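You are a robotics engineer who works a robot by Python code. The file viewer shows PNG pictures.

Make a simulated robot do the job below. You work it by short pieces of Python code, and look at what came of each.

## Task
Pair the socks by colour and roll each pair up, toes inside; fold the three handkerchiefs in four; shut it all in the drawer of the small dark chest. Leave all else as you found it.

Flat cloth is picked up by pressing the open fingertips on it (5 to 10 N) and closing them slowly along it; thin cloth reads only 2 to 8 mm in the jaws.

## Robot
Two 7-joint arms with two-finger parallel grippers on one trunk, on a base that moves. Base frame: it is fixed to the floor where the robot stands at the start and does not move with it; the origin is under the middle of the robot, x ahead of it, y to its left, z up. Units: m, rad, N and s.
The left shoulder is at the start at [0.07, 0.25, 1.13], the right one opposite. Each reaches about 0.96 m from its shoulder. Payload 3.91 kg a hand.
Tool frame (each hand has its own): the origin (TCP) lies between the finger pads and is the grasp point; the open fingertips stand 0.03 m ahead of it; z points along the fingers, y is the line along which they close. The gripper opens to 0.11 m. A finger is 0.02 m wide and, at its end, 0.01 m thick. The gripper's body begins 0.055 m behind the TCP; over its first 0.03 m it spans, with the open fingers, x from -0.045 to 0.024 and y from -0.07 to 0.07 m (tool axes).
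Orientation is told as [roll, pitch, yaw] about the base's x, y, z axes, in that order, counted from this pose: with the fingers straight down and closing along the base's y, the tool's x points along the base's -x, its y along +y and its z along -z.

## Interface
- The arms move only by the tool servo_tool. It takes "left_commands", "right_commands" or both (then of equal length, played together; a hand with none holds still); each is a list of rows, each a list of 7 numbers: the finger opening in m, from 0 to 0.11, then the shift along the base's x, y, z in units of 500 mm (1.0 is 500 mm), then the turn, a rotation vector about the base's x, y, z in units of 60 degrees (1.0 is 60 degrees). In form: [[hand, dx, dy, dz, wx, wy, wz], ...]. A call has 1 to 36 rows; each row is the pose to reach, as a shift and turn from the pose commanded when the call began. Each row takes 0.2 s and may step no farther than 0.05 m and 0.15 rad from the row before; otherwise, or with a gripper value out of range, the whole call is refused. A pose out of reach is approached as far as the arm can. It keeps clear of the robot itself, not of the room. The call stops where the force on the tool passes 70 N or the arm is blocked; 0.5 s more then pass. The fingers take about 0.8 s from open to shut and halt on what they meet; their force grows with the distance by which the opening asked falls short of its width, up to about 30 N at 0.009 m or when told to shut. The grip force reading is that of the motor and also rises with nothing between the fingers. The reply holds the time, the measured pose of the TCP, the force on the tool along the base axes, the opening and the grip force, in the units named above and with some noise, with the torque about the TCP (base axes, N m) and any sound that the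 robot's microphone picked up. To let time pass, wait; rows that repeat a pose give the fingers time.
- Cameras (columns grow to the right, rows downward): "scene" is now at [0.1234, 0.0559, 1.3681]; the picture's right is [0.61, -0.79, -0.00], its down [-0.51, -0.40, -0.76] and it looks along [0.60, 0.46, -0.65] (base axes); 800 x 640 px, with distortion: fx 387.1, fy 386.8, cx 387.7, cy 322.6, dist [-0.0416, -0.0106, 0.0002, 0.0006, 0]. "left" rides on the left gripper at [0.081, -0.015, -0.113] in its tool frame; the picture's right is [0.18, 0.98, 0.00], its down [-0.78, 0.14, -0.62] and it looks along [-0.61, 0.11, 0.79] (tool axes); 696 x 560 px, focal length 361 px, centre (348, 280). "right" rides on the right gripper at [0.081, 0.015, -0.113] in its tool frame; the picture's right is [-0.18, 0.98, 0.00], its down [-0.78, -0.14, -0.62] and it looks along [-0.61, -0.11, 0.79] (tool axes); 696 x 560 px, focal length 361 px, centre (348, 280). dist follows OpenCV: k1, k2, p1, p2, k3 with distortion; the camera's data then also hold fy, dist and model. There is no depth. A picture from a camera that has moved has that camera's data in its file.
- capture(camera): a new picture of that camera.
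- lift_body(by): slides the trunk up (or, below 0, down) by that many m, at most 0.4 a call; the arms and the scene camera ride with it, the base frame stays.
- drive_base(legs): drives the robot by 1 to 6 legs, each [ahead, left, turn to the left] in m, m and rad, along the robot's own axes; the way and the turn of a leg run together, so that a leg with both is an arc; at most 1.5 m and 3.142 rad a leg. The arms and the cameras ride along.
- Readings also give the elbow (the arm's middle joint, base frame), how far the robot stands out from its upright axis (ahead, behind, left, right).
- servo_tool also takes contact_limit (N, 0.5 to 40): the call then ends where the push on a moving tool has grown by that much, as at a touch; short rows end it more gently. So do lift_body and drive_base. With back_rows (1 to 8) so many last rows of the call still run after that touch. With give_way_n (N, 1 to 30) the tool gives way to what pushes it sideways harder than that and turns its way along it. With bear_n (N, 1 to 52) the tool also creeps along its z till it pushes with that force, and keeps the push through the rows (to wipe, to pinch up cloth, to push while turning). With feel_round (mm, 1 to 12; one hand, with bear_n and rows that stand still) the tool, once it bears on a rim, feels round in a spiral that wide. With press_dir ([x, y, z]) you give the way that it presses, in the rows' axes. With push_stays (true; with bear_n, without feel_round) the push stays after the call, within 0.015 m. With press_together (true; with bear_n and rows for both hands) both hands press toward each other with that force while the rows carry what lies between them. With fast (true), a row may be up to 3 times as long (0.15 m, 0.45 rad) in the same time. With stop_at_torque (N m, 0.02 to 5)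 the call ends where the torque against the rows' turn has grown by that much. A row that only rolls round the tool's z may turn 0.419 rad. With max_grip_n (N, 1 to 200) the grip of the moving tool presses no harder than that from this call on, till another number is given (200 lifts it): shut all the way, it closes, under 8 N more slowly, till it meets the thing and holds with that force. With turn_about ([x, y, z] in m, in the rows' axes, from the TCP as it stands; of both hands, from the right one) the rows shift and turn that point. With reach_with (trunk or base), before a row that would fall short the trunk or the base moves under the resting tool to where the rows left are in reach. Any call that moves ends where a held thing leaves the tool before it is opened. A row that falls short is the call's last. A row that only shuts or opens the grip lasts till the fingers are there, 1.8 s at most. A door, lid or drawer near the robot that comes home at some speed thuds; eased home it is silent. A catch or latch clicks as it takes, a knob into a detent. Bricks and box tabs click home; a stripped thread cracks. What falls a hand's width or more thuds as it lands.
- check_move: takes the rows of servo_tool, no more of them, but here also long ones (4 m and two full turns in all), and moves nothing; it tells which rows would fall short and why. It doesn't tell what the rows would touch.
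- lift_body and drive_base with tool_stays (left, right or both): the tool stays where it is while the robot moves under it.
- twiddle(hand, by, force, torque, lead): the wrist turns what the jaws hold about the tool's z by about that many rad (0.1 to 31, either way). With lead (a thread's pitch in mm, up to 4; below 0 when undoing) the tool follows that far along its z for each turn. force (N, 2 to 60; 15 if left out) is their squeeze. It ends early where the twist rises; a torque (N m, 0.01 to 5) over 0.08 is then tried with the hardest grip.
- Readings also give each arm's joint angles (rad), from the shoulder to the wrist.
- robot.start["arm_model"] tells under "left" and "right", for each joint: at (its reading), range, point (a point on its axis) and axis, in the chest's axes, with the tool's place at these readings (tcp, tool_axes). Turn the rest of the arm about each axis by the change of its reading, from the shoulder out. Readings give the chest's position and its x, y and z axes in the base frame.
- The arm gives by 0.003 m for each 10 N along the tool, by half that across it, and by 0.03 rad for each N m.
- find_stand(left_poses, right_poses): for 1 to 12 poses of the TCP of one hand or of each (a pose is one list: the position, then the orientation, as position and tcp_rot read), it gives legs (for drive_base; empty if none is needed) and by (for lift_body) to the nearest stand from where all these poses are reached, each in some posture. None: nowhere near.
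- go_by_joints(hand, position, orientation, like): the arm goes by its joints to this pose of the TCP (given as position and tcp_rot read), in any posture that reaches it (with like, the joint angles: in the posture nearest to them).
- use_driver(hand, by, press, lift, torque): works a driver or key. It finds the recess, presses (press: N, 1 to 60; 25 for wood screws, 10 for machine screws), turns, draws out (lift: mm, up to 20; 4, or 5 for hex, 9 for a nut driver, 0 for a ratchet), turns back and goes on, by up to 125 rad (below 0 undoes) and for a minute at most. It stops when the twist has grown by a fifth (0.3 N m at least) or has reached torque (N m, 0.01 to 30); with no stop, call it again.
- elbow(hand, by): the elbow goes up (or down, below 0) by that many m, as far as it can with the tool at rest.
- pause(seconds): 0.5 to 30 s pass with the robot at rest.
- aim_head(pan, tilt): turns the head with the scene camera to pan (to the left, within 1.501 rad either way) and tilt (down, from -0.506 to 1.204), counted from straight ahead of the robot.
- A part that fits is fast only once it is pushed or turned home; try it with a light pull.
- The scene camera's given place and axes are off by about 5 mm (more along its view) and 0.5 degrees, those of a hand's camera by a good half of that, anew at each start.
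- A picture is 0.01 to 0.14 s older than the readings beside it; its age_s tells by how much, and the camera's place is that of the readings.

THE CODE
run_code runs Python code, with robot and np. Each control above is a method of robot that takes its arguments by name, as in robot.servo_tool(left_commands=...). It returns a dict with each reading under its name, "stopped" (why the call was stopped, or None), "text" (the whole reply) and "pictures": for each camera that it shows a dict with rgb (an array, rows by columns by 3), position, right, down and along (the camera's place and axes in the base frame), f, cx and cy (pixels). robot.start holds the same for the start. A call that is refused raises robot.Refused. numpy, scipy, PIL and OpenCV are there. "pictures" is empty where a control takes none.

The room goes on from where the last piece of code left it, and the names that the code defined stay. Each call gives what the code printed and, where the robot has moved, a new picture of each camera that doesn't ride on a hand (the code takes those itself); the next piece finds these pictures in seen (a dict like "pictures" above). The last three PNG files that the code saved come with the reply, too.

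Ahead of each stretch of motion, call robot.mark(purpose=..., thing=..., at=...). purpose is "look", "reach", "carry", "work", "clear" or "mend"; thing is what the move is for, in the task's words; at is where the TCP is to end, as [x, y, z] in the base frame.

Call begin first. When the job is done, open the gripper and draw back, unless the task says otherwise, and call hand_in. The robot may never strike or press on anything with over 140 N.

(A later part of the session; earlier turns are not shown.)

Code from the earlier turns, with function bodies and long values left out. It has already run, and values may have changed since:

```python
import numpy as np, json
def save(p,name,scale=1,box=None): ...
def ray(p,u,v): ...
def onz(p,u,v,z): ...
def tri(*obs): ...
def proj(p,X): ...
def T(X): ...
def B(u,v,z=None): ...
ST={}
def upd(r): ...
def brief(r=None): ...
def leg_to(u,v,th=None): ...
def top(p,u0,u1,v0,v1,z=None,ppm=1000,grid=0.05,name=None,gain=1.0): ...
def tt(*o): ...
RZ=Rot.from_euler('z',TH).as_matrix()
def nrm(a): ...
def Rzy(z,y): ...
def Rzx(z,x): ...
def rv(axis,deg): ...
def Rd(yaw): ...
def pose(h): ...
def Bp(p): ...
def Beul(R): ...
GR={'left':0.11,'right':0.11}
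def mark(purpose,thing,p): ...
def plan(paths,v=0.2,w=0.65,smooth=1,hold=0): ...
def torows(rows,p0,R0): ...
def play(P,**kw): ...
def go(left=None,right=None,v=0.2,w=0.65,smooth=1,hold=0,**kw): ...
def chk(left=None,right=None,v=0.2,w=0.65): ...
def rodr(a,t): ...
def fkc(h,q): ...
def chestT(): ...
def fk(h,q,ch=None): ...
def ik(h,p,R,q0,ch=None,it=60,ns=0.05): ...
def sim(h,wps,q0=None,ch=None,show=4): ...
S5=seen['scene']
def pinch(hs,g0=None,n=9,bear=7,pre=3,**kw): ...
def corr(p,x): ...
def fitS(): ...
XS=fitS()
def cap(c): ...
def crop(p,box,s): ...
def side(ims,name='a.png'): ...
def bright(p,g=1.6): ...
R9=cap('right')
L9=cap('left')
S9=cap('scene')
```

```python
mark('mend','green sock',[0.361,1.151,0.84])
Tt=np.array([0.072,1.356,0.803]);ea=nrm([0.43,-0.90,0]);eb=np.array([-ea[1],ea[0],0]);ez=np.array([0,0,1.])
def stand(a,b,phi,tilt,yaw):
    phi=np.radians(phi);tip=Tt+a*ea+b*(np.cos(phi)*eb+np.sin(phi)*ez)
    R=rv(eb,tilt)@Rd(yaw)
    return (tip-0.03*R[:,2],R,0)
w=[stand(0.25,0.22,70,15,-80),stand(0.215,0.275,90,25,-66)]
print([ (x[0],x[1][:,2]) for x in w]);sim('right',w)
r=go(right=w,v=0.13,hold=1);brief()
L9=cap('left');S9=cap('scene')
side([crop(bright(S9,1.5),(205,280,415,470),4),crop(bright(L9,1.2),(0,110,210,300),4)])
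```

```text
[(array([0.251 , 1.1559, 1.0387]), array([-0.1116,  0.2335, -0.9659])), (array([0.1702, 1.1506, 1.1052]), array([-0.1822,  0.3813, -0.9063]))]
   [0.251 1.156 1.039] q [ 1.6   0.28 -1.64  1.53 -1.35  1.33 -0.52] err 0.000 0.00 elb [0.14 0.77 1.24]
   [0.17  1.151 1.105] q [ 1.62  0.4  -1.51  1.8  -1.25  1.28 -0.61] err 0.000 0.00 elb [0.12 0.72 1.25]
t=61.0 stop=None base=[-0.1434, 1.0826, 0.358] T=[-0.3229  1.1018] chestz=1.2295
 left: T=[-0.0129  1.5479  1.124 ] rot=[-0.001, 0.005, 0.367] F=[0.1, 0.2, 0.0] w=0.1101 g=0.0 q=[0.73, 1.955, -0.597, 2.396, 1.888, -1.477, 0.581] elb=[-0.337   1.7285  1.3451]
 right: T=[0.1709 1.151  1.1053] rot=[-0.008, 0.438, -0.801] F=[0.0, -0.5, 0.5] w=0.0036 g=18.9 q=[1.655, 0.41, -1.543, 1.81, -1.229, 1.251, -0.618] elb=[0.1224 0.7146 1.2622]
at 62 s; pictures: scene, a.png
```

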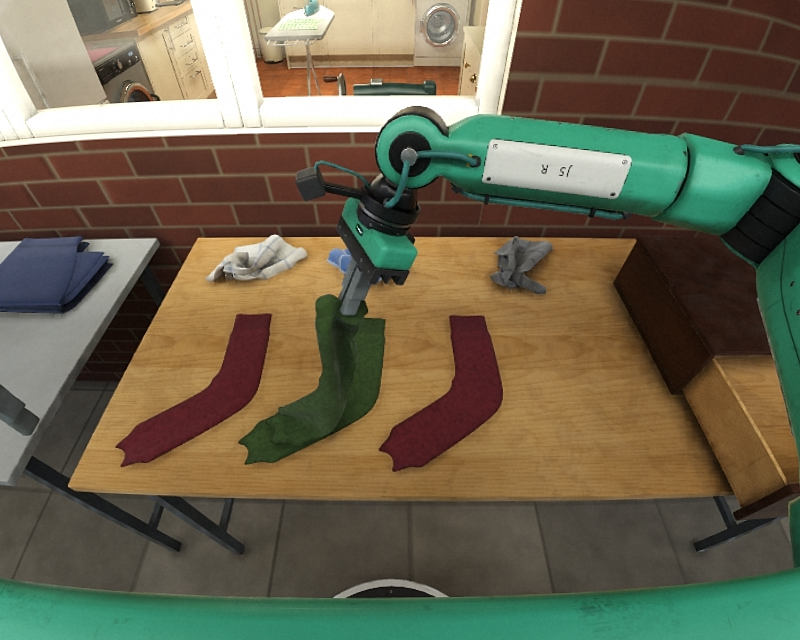

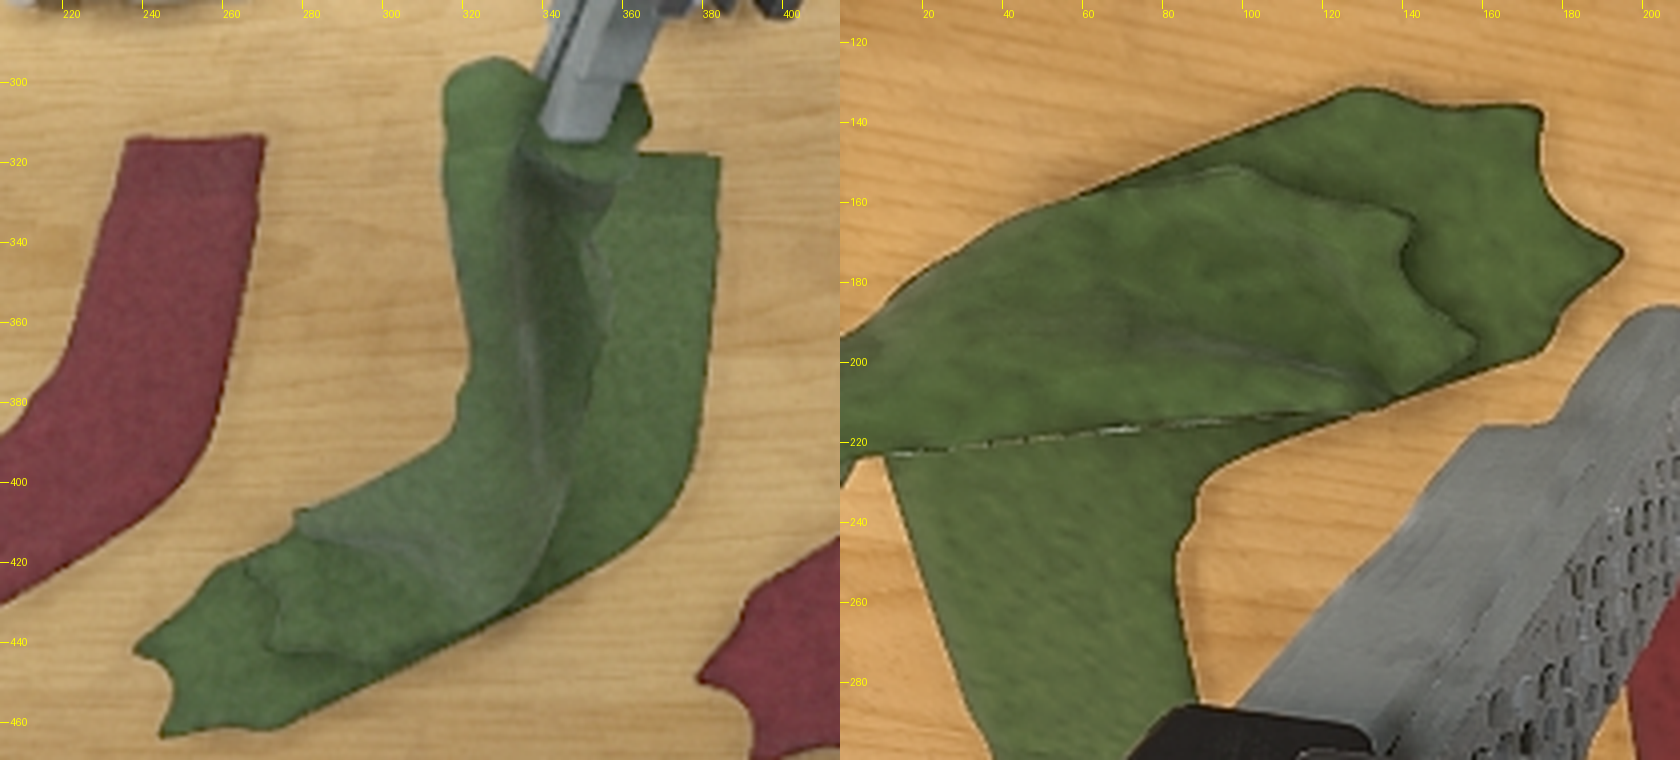

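```python
print(T(onz(S9,272,442,0.806)),T(onz(L9,141,163,0.806)),T(onz(L9,174,137,0.80)),T(onz(L9,158,196,0.806)),T(onz(L9,195,173,0.80)))
Tc=T(onz(L9,141,163,0.806));dT=T(onz(L9,174,137,0.80))-Tc;dT[2]=0;print(dT)
def tipw(tip,tilt,yaw,g=0,sp=None):
    R=rv(eb,tilt)@Rd(yaw);w=(np.array(tip,float)-0.03*R[:,2],R,g)
    return w+((sp,) if sp else ())
Tn=Tc+dT
w=[tipw(Tc+0.075*ea+0.345*ez,5,-66),tipw(Tn+0.065*ea+0.345*ez,5,-66),tipw(Tn+0.085*ea+0.315*ez,10,-66),tipw(Tn+0.16*ea+0.262*ez,20,-66),tipw([0.165,1.195,1.005],15,-68)]
r=go(right=w,v=0.14,hold=1);brief()
L9=cap('left');S9=cap('scene')
side([crop(bright(S9,1.5),(205,280,415,470),4),crop(bright(L9,1.2),(0,110,210,300),4)])
```

```text
[0.1026 1.3141 0.806 ] [0.1067 1.3161 0.806 ] [0.0697 1.3558 0.8   ] [0.1473 1.3309 0.806 ] [0.1098 1.3773 0.8   ]
[-0.037   0.0397  0.    ]
t=65.6 stop=None base=[-0.1434, 1.0826, 0.358] T=[-0.3229  1.1018] chestz=1.2311
 left: T=[-0.013  1.548  1.124] rot=[-0.001, 0.005, 0.367] F=[0.0, -0.3, -0.1] w=0.1101 g=0.0 q=[0.73, 1.955, -0.6, 2.398, 1.885, -1.475, 0.581] elb=[-0.3369  1.7288  1.3458]
 right: T=[0.1679 1.188  1.0342] rot=[-0.012, 0.267, -0.831] F=[-0.3, -0.3, 0.3] w=0.0036 g=18.9 q=[1.641, 0.253, -1.681, 1.754, -1.388, 1.232, -0.49] elb=[0.1399 0.7743 1.2572]
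at 66 s; pictures: scene, a.png
```

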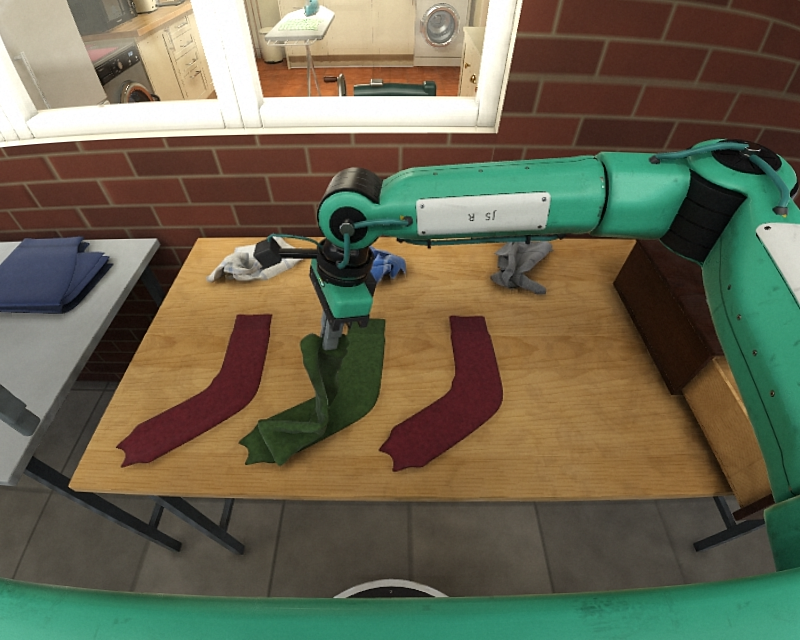

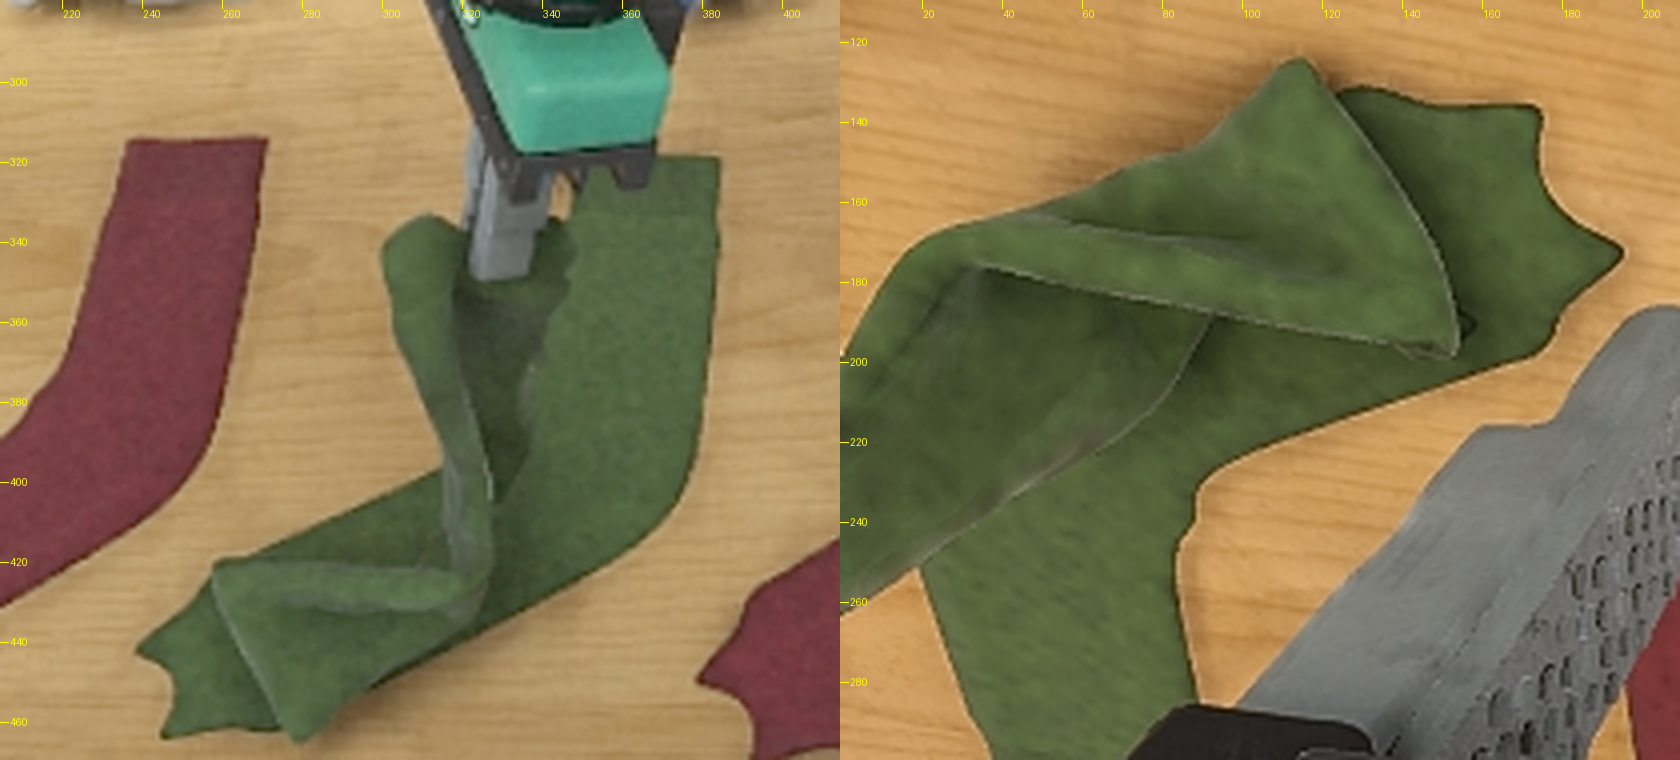

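```python
mark('mend','green sock',[0.365,1.235,1.10])
w=[tipw([0.20,1.215,1.075],5,-85),tipw([0.365,1.235,1.07],0,-110)]
sim('right',w)
r=go(right=w,v=0.14,hold=1);brief()
L9=cap('left');S9=cap('scene')
side([crop(bright(S9,1.5),(205,240,415,470),4),crop(bright(L9,1.2),(0,110,260,340),3.5)])
```

```text
[0.201 1.213 1.105] q [ 1.8   0.1  -1.68  1.55 -1.3   1.42 -0.23] err 0.000 0.00 elb [0.14 0.83 1.32]
   [0.365 1.235 1.1  ] q [ 1.74 -0.18 -1.75  0.78 -1.3   1.54 -0.28] err 0.000 0.00 elb [0.13 0.95 1.29]
t=68.4 stop=None base=[-0.1434, 1.0826, 0.358] T=[-0.3229  1.1018] chestz=1.2308
 left: T=[-0.013   1.5475  1.1241] rot=[-0.001, 0.005, 0.367] F=[0.3, -0.2, -0.1] w=0.1101 g=0.1 q=[0.73, 1.955, -0.597, 2.4, 1.887, -1.477, 0.585] elb=[-0.3369  1.7288  1.3458]
 right: T=[0.3649 1.2348 1.0999] rot=[0.002, -0.003, -1.571] F=[-0.1, 0.0, 0.2] w=0.0036 g=18.6 q=[1.752, -0.164, -1.756, 0.813, -1.297, 1.539, -0.257] elb=[0.1328 0.9407 1.298 ]
at 69 s; pictures: scene, a.png
```

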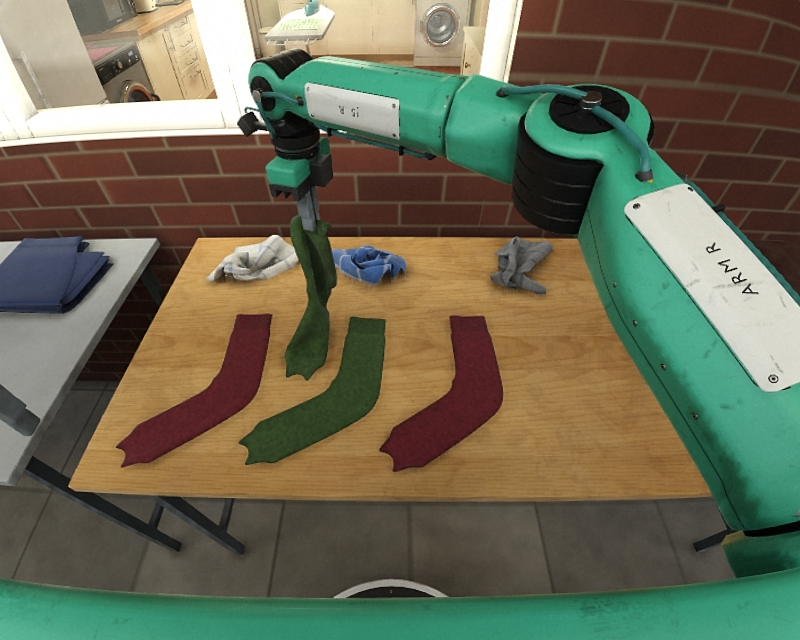

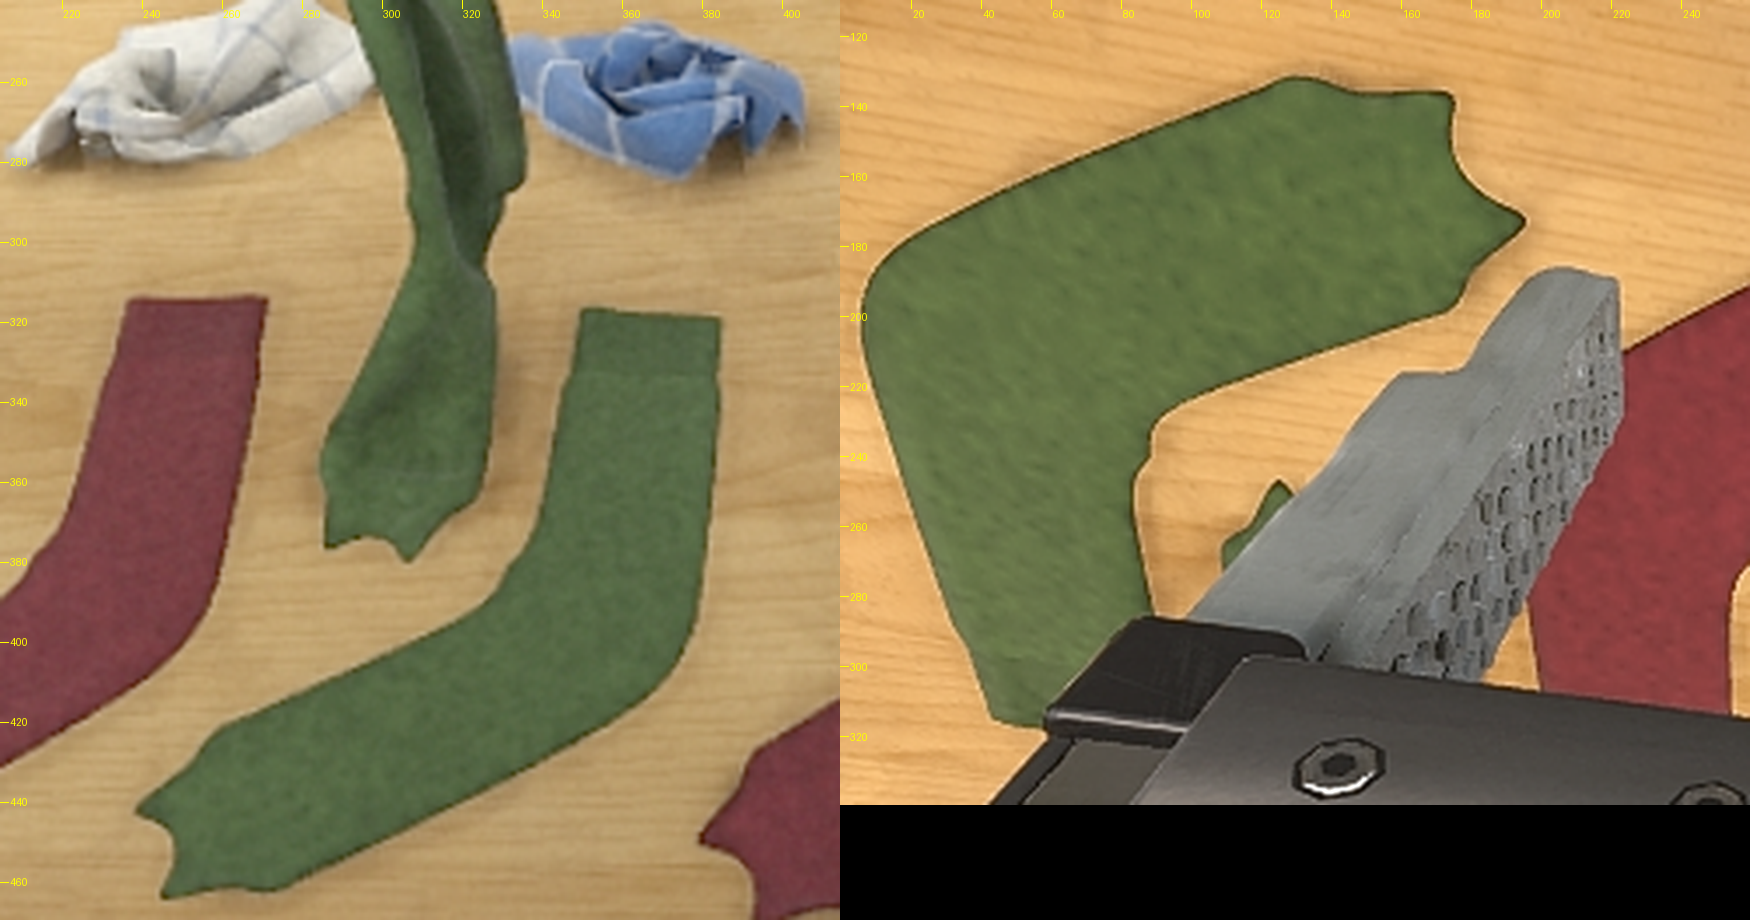

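```python
for px in((286,376),(306,380),(285,358),(325,362)): print(T(onz(S9,*px,0.802)))
c=T(onz(S9,302,365,0.802));print(c)
mark('reach','toe of the green sock',[c[0],c[1],0.83])
w=[([c[0]-0.06,c[1]+0.04,0.94],Rd(-15),0.045),([c[0],c[1],0.86],Rd(-15),0.045,0.14)]
sim('left',w)
r=go(left=w,hold=1);brief()
L10=cap('left');side([crop(L10,(150,50,550,400),2),top(L10,0.15,0.4,1.15,1.45,z=0.801,ppm=2500)])
```

```text
[0.2444 1.3141 0.802 ]
[0.2346 1.2725 0.802 ]
[0.2889 1.3236 0.802 ]
[0.278 1.239 0.802]
[0.2709 1.2855 0.802 ]
   [0.211 1.326 0.94 ] q [ 1.    0.78 -1.11  1.91  1.21 -1.73  0.74] err 0.000 0.00 elb [-0.    1.62  1.08]
   [0.271 1.286 0.86 ] q [ 1.02  0.62 -1.26  1.62  1.13 -1.57  0.67] err 0.000 0.00 elb [0.04 1.57 1.06]
t=73.0 stop=None base=[-0.1434, 1.0826, 0.358] T=[-0.3229  1.1018] chestz=1.2311
 left: T=[0.2698 1.285  0.8609] rot=[0.0, 0.003, 0.09] F=[-0.1, -0.3, 0.1] w=0.0465 g=0.0 q=[0.922, 0.588, -1.112, 1.644, 1.045, -1.662, 0.641] elb=[0.0227 1.5619 1.032 ]
 right: T=[0.365  1.2351 1.0998] rot=[0.0, -0.003, -1.571] F=[0.0, -0.2, 0.6] w=0.0036 g=18.3 q=[1.754, -0.164, -1.756, 0.819, -1.297, 1.539, -0.251] elb=[0.1327 0.94   1.2991]
at 73 s; pictures: scene, a.png
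```

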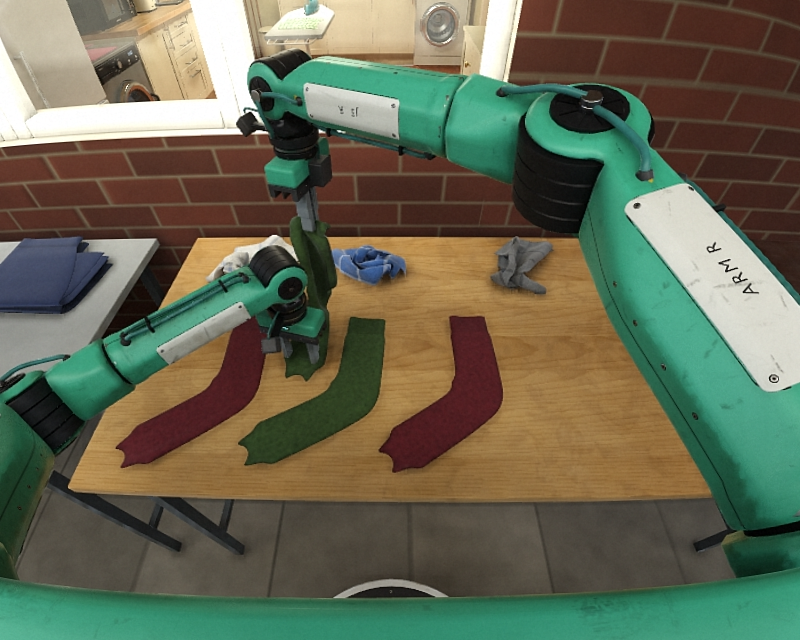

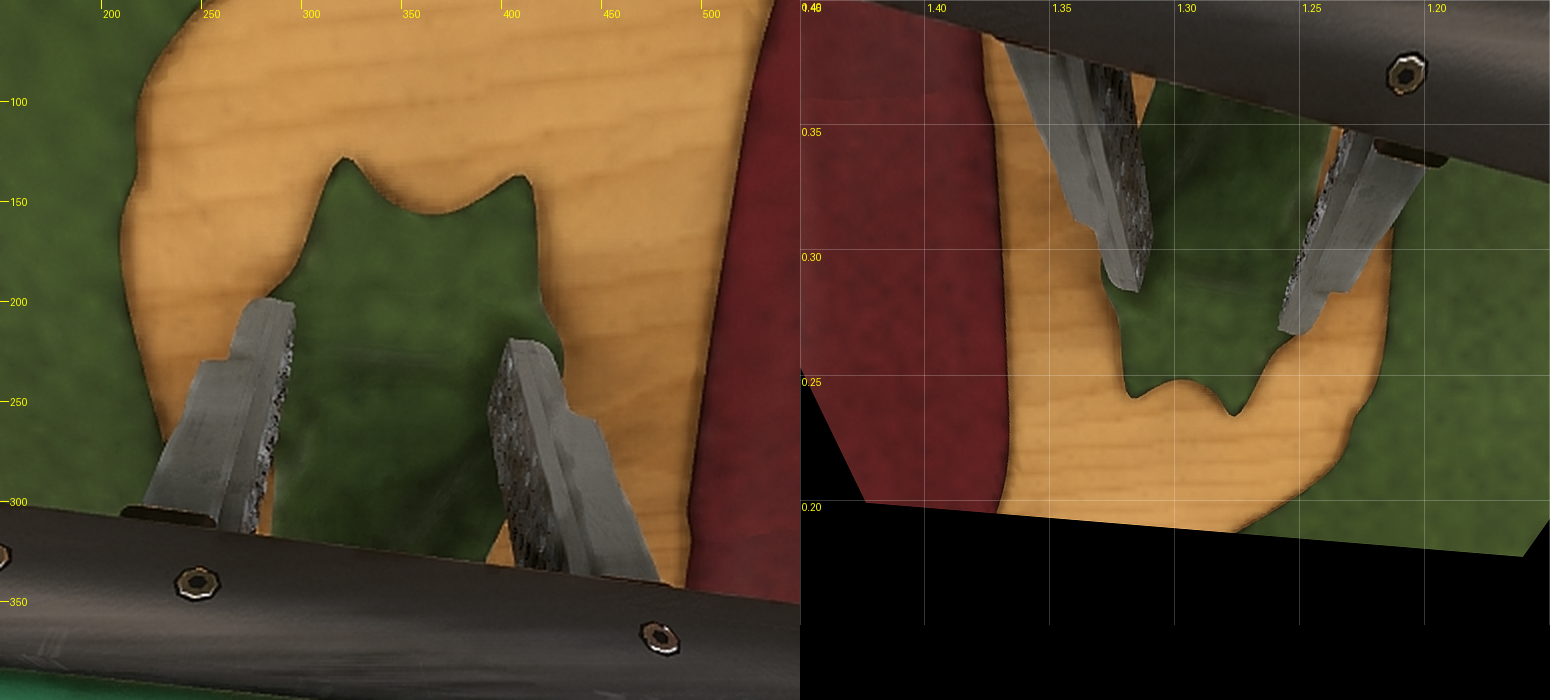

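```python
r=go(left=[([0.271,1.288,0.834],Rd(-15),0.045)],v=0.08)
r=pinch('left',pre=4);brief()
if ST['left_width']>0.0012:
    nn=np.array([0.586,0.81,0]);FL=np.array([0.1025,1.338,0.838]);FR=np.array([0.361,1.151,0.838])
    mark('carry','green sock',FL)
    r=go(left=[([0.265,1.29,0.90],None,0),([0.13,1.29,0.99],Rd(-50),0),(FL-0.125*nn+[0,0,0.14],Rd(-58),0)],
         right=[([0.365,1.225,1.10],None,0),([0.34,1.13,1.04],Rd(-105),0),(FR-0.125*nn+[0,0,0.14],Rd(-105),0)],v=0.15,hold=2);brief()
    S9=cap('scene');side([crop(bright(S9,1.5),(185,280,445,490),4)])
```

```text
t=79.4 stop=None base=[-0.1434, 1.0826, 0.358] T=[-0.3229  1.1018] chestz=1.2311
 left: T=[0.2711 1.2879 0.8284] rot=[0.0, -0.005, 0.093] F=[0.3, -0.2, 7.3] w=0.0036 g=30.6 q=[0.883, 0.581, -1.126, 1.6, 1.005, -1.599, 0.613] elb=[0.0154 1.5597 1.0199]
 right: T=[0.3653 1.235  1.0994] rot=[0.0, -0.003, -1.571] F=[0.4, -0.3, 0.1] w=0.0036 g=18.1 q=[1.752, -0.166, -1.756, 0.813, -1.297, 1.539, -0.255] elb=[0.1331 0.9408 1.2991]
t=83.3 stop=None base=[-0.1434, 1.0826, 0.358] T=[-0.3229  1.1018] chestz=1.2314
 left: T=[0.0295 1.2363 0.975 ] rot=[-0.005, 0.006, -0.663] F=[0.3, -0.2, -0.1] w=0.0036 g=29.7 q=[1.114, 0.703, -1.335, 2.417, 1.29, -1.78, 0.623] elb=[0.0311 1.5995 1.0958]
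 right: T=[0.2878 1.0497 0.9785] rot=[-0.002, -0.002, -1.485] F=[-0.2, -0.3, -0.4] w=0.0036 g=18.4 q=[1.695, 0.368, -1.901, 1.571, -1.452, 1.288, -0.131] elb=[0.1265 0.7292 1.2721]
at 83 s; pictures: scene, a.png
```

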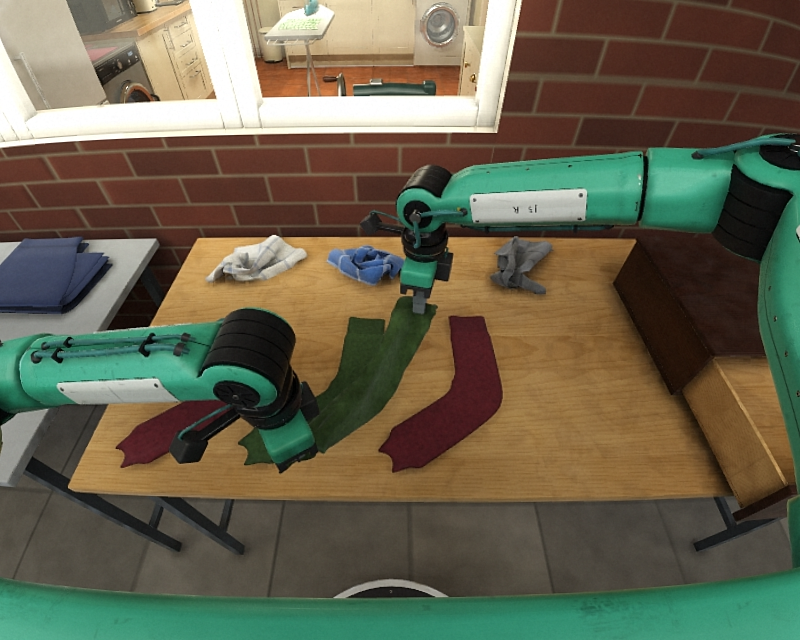

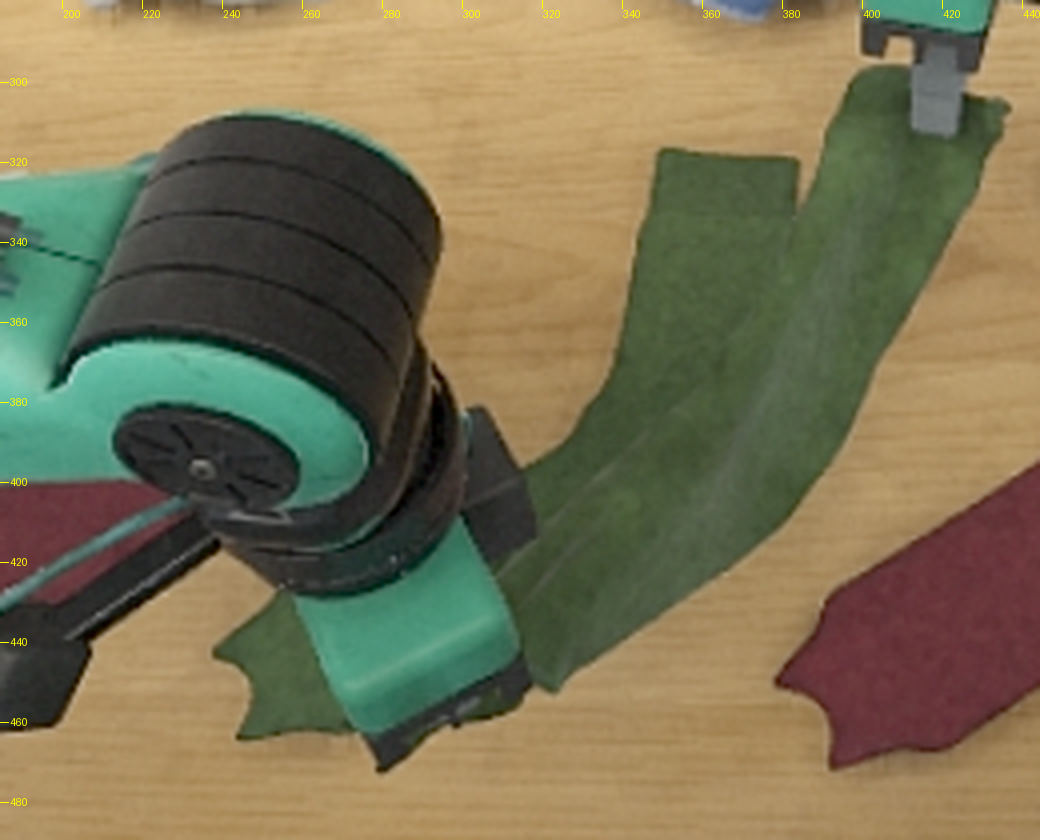

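```python
def arc(F,y0,y1,r0=0.118):
    out=[]
    for a,k in((90,0),(60,.4),(30,.8),(0,1)):
        a_=np.radians(a);out.append((F+r0*(np.cos(a_)-1)*nn+[0,0,0.098*np.sin(a_)],Rd(y0+k*(y1-y0)),0))
    return out
r=go(left=arc(FL,-58,-65),right=arc(FR,-105,-93),v=0.11,hold=1);brief()
R9=cap('right');L9=cap('left');S9=cap('scene')
side([crop(bright(L9,1.3),(100,0,600,400),1.6),crop(bright(R9,1.3),(0,0,550,400),1.6)])
```

```text
t=86.3 stop=None base=[-0.1434, 1.0826, 0.358] T=[-0.3229  1.1018] chestz=1.2312
 left: T=[0.1018 1.3384 0.8378] rot=[0.004, -0.009, -0.782] F=[0.4, -0.3, 0.5] w=0.0036 g=30.0 q=[0.934, 0.96, -1.435, 2.142, 1.047, -1.431, 0.052] elb=[-0.0567  1.6704  1.0879]
 right: T=[0.361  1.1524 0.8372] rot=[-0.003, -0.002, -1.267] F=[-0.3, -0.1, 0.3] w=0.0036 g=18.3 q=[1.41, -0.012, -1.909, 0.923, -1.497, 1.204, -0.565] elb=[0.1415 0.8803 1.1608]
at 86 s; pictures: scene, a.png
```

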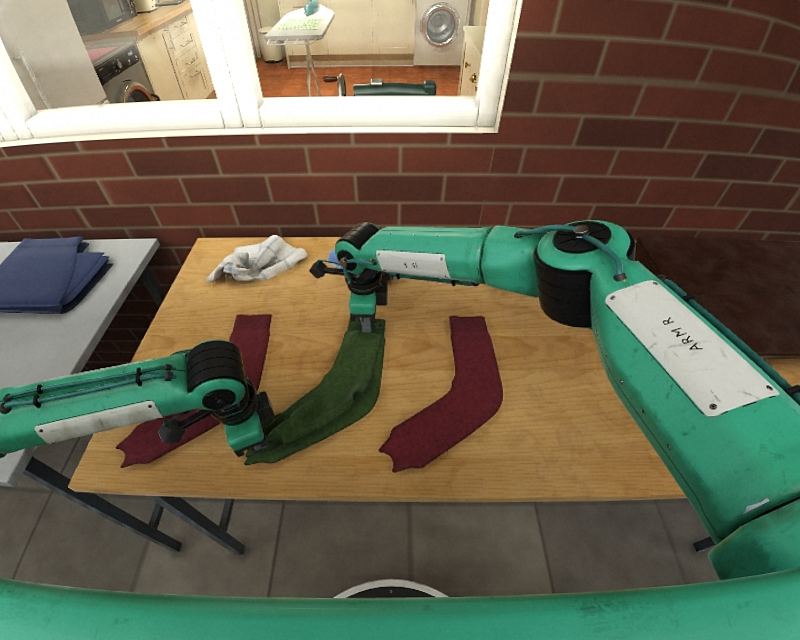

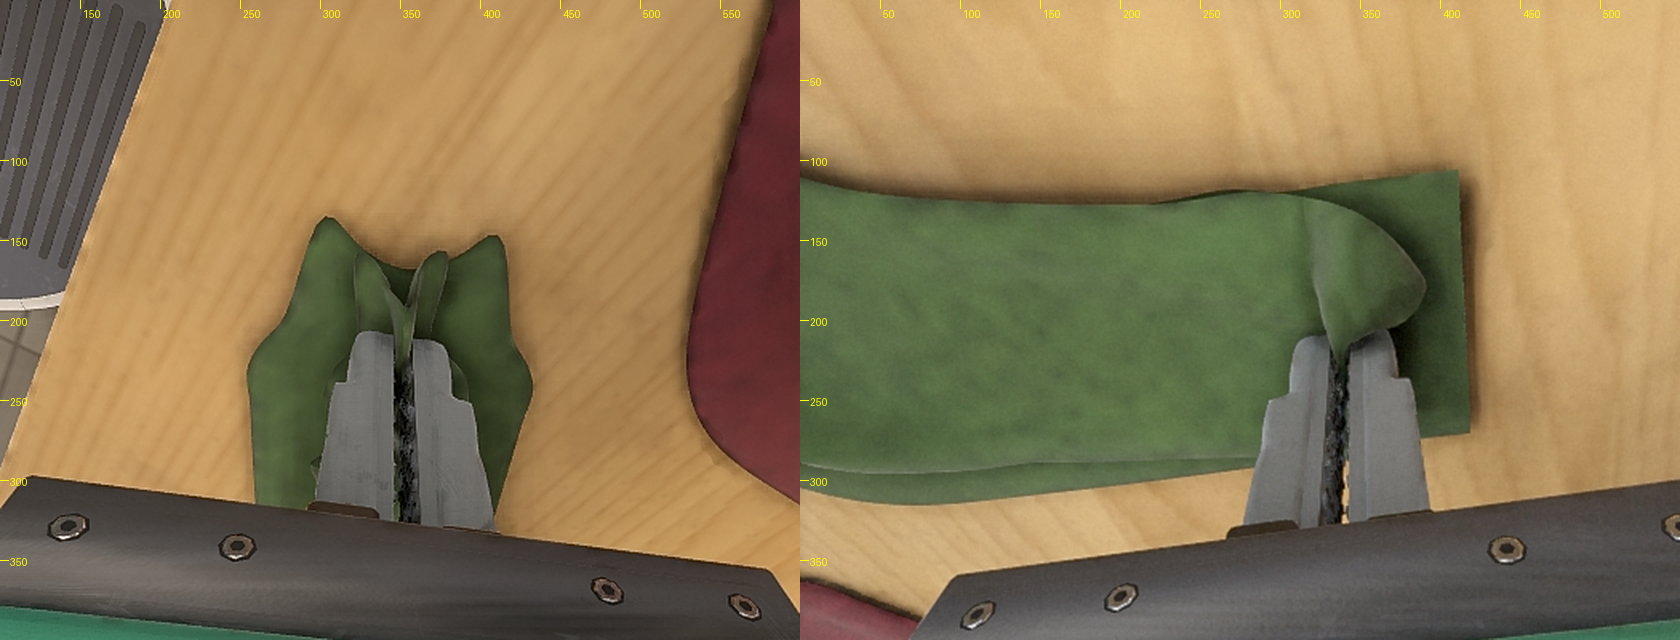

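```python
mark('clear','green socks',[0.10,1.42,0.98])
r=go(left=[(FL-[0,0,0.005],None,0.004),(FL-[0,0,0.005],None,0.05)],right=[(FR-[0,0,0.004],None,0.004),(FR+[0.02,0,-0.004],None,0.045)],v=0.03,smooth=0,hold=1);brief()
r=go(left=[(FL+[0,0,0.05],None,0.05),([0.06,1.41,0.95],Rd(-65),0.05)],right=[(FR+[0.02,0,0.05],None,0.045),([0.36,0.98,0.97],Rd(-90),0.045)],hold=1);brief()
R9=cap('right');L9=cap('left');S9=cap('scene')
side([top(bright(S9,1.4),0.0,0.48,1.05,1.45,z=0.803,ppm=1800),crop(bright(L9,1.3),(100,0,600,400),1.6)])
```

```text
t=87.8 stop=None base=[-0.1434, 1.0826, 0.358] T=[-0.3229  1.1018] chestz=1.2312
 left: T=[0.102  1.3381 0.8332] rot=[0.002, -0.004, -0.78] F=[0.2, 0.2, 0.5] w=0.0501 g=0.1 q=[0.93, 0.951, -1.438, 2.133, 1.042, -1.433, 0.054] elb=[-0.0562  1.669   1.085 ]
 right: T=[0.3805 1.1507 0.8345] rot=[-0.005, 0.003, -1.267] F=[0.0, -0.3, 0.1] w=0.0447 g=0.1 q=[1.389, -0.049, -1.895, 0.806, -1.482, 1.216, -0.648] elb=[0.1382 0.8943 1.1541]
t=90.2 stop=None base=[-0.1434, 1.0826, 0.358] T=[-0.3229  1.1018] chestz=1.2315
 left: T=[0.0607 1.4102 0.9492] rot=[0.002, -0.007, -0.782] F=[0.0, -0.5, -0.1] w=0.0501 g=0.1 q=[1.059, 1.258, -1.318, 2.37, 1.29, -1.508, -0.04] elb=[-0.1311  1.7286  1.1669]
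 right: T=[0.3611 0.9796 0.9699] rot=[0.002, 0.003, -1.215] F=[0.3, -0.5, -0.1] w=0.0447 g=0.0 q=[1.642, 0.428, -1.874, 1.358, -1.447, 1.312, -0.665] elb=[0.1205 0.7068 1.2529]
at 90 s; pictures: scene, a.png
```

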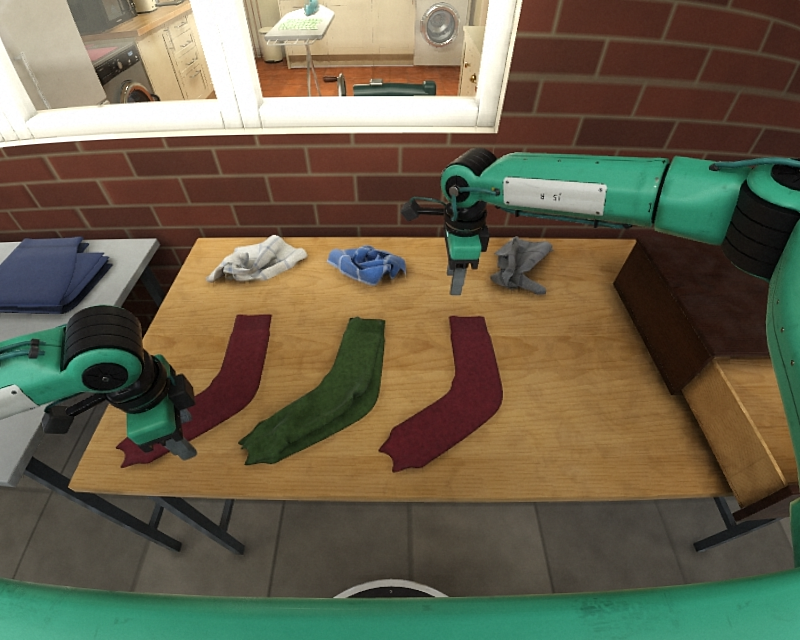

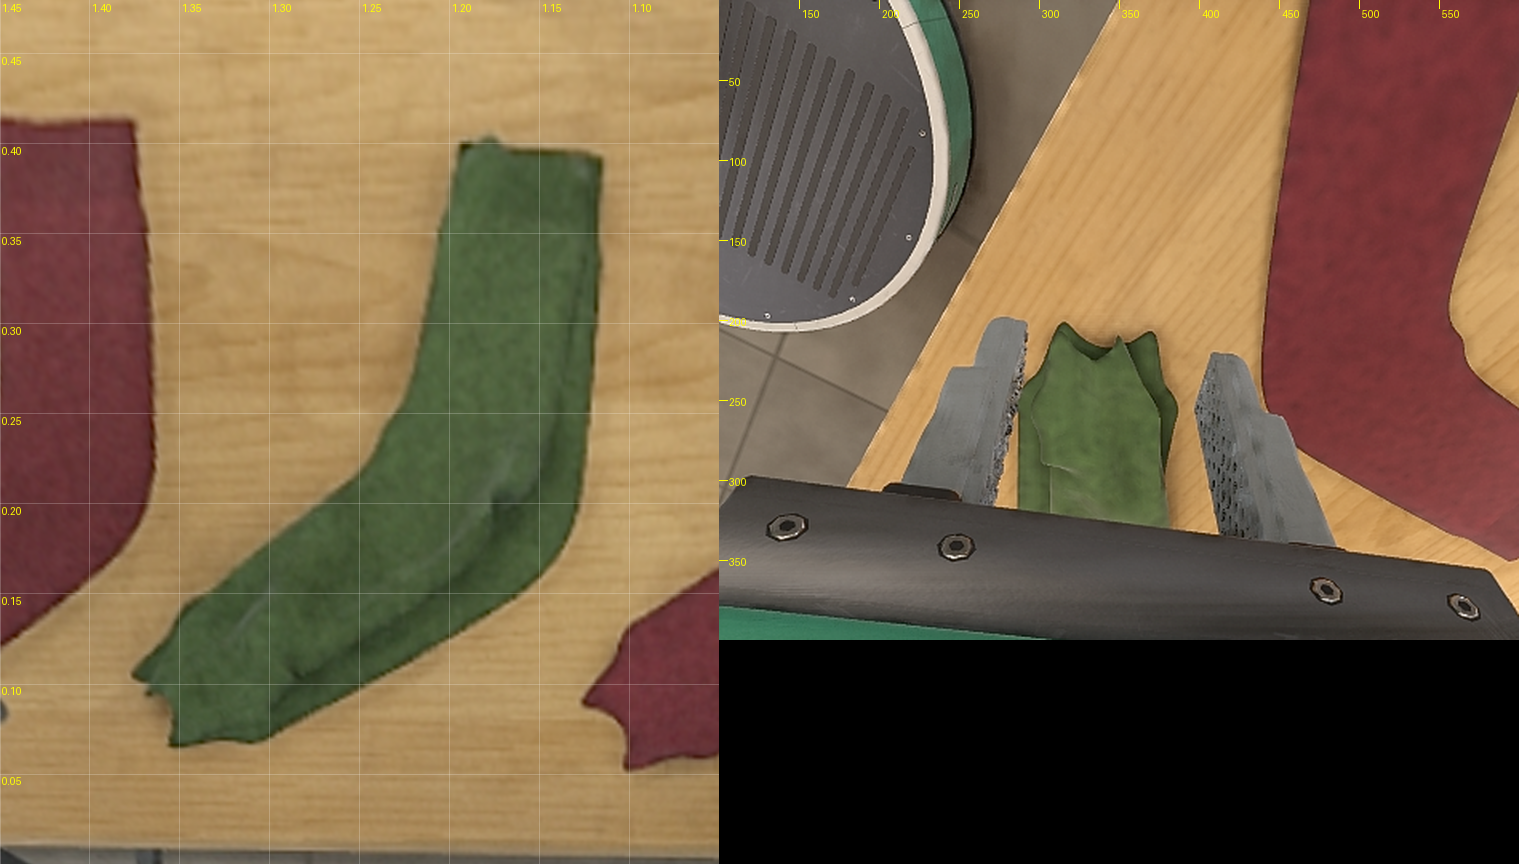

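```python
S5c=corr(S5,XS)
def s5(u,v): return T(onz(S5c,*proj(S5,B(u,v,0.798))[0],0.80))
K={}
for n,pts in dict(r1=[(0.412,0.968),(0.412,0.887),(0.091,1.123),(0.053,1.098),(0.175,0.905)],r2=[(0.413,1.459),(0.414,1.378),(0.088,1.598),(0.051,1.573),(0.175,1.388)]).items():
    K[n]=np.array([s5(*p) for p in pts]);print(n,K[n])
def sockgrips(k):
    cm=(k[0]+k[1])/2;wd=nrm(k[0]-k[1]);dl=np.array([wd[1],-wd[0],0])
    tm=(k[2]+k[3])/2;wt=nrm(k[2]-k[3]);df=np.array([wt[1],-wt[0],0])
    return cm,dl,tm,df
for n in K: print(n,sockgrips(K[n]))
mark('reach','red sock',[0.38,1.42,0.83])
r=upd(robot.drive_base(legs=[leg_to(-0.31,1.36)]));brief()
S10=cap('scene');top(S10,0,0.5,0.8,1.7,z=0.80,ppm=1300,name='a.png')
```

```text
r1 [[0.4055 0.9696 0.8   ]
 [0.4039 0.8898 0.8   ]
 [0.0908 1.1266 0.8   ]
 [0.0528 1.1023 0.8   ]
 [0.1703 0.9103 0.8   ]]
r2 [[0.4164 1.4572 0.8   ]
 [0.4158 1.3763 0.8   ]
 [0.0954 1.6005 0.8   ]
 [0.0581 1.5758 0.8   ]
 [0.1785 1.3892 0.8   ]]
r1 (array([0.4047, 0.9297, 0.8   ]), array([ 0.9998, -0.0204,  0.    ]), array([0.0718, 1.1145, 0.8   ]), array([ 0.5389, -0.8424,  0.    ]))
r2 (array([0.4161, 1.4168, 0.8   ]), array([ 1.    , -0.0081,  0.    ]), array([0.0768, 1.5881, 0.8   ]), array([ 0.5515, -0.8342,  0.    ]))
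t=92.1 stop=None base=[-0.2203, 1.3331, 0.347] T=[-0.3086  1.3635] chestz=1.2315
 left: T=[0.0767 1.6617 0.9505] rot=[0.003, 0.001, -0.792] F=[0.3, -0.2, -0.1] w=0.0501 g=0.1 q=[1.061, 1.251, -1.319, 2.372, 1.288, -1.518, -0.033] elb=[-0.1086  1.9845  1.166 ]
 right: T=[0.373  1.2288 0.9696] rot=[0.002, 0.005, -1.225] F=[-0.1, -0.4, 0.1] w=0.0447 g=0.0 q=[1.642, 0.431, -1.874, 1.36, -1.447, 1.312, -0.665] elb=[0.1295 0.9603 1.2529]
at 92 s; pictures: scene, a.png
```

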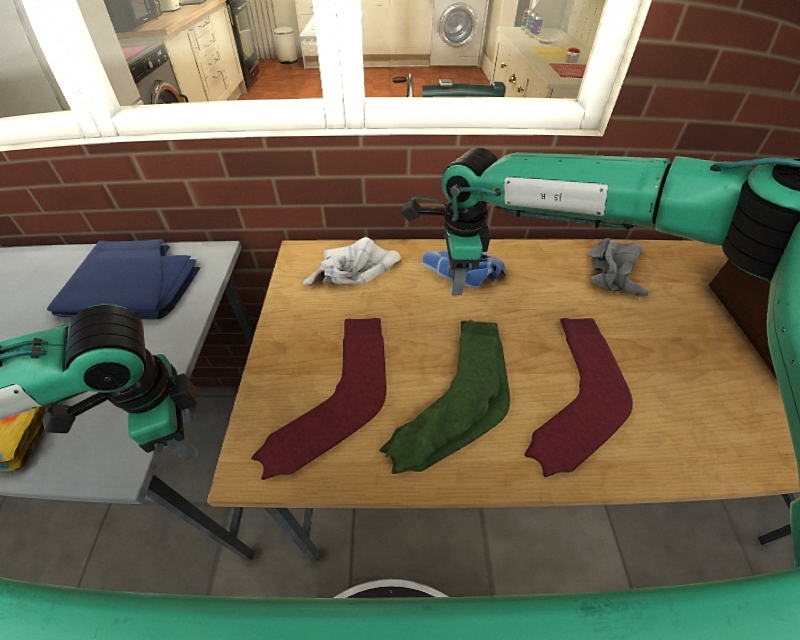

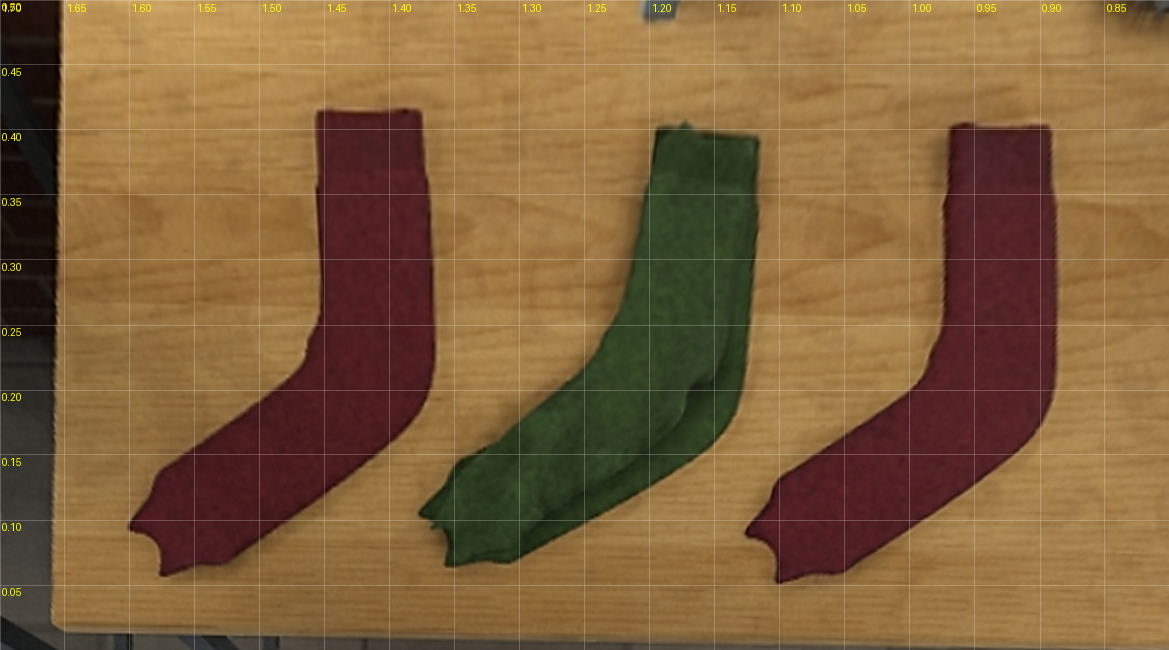

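```python
def pinch2(spec,n=8,bear=7,pre=4):
    """spec: {hand: shift (table coords) made while closing}"""
    args={}
    for h,d in spec.items():
        g=GR[h];d=RZ@np.array(d,float)/0.5
        ks=[0]*pre+list(np.linspace(0,1,n+1)[1:])+[1]
        args[h+'_commands']=[[float(g*(1-k))]+(d*k).tolist()+[0,0,0] for k in ks];GR[h]=0.0
    r=upd(robot.servo_tool(**args,bear_n=bear))
    if r['stopped']: print('STOP',r['stopped'])
    return r
cm,dl,tm,df=sockgrips(K['r2']);op=0.035
gR=cm-0.045*dl;gL=tm+0.055*df
pR=gR+op/2*dl;pL=gL-op/2*df;pR[2]=pL[2]=0.834
mark('reach','red sock',pR)
wl=[(pL+[-0.01,0.02,0.07],Rd(33),op),(pL,Rd(33),op,0.1)];wr=[(pR+[0,-0.02,0.06],Rd(-90),op),(pR,Rd(-90),op,0.1)]
r=go(left=wl,right=wr,hold=1);brief()
L10=cap('left');R10=cap('right');side([crop(L10,(100,50,600,400),1.5),crop(R10,(100,50,600,400),1.5)])
```

```text
t=96.6 stop=None base=[-0.2203, 1.333, 0.347] T=[-0.3086  1.3634] chestz=1.2312
 left: T=[0.097  1.5585 0.8333] rot=[0.002, 0.001, 0.928] F=[0.3, -0.4, -0.2] w=0.0342 g=0.0 q=[0.812, 0.869, -1.332, 2.173, 0.976, -1.545, 1.834] elb=[-0.0362  1.9034  1.0469]
 right: T=[0.389  1.419  0.8344] rot=[0.002, -0.003, -1.216] F=[-0.2, 0.1, 0.2] w=0.0357 g=0.0 q=[1.382, -0.08, -1.885, 0.792, -1.501, 1.225, -0.686] elb=[0.1481 1.1614 1.1509]
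at 97 s; pictures: scene, a.png
```

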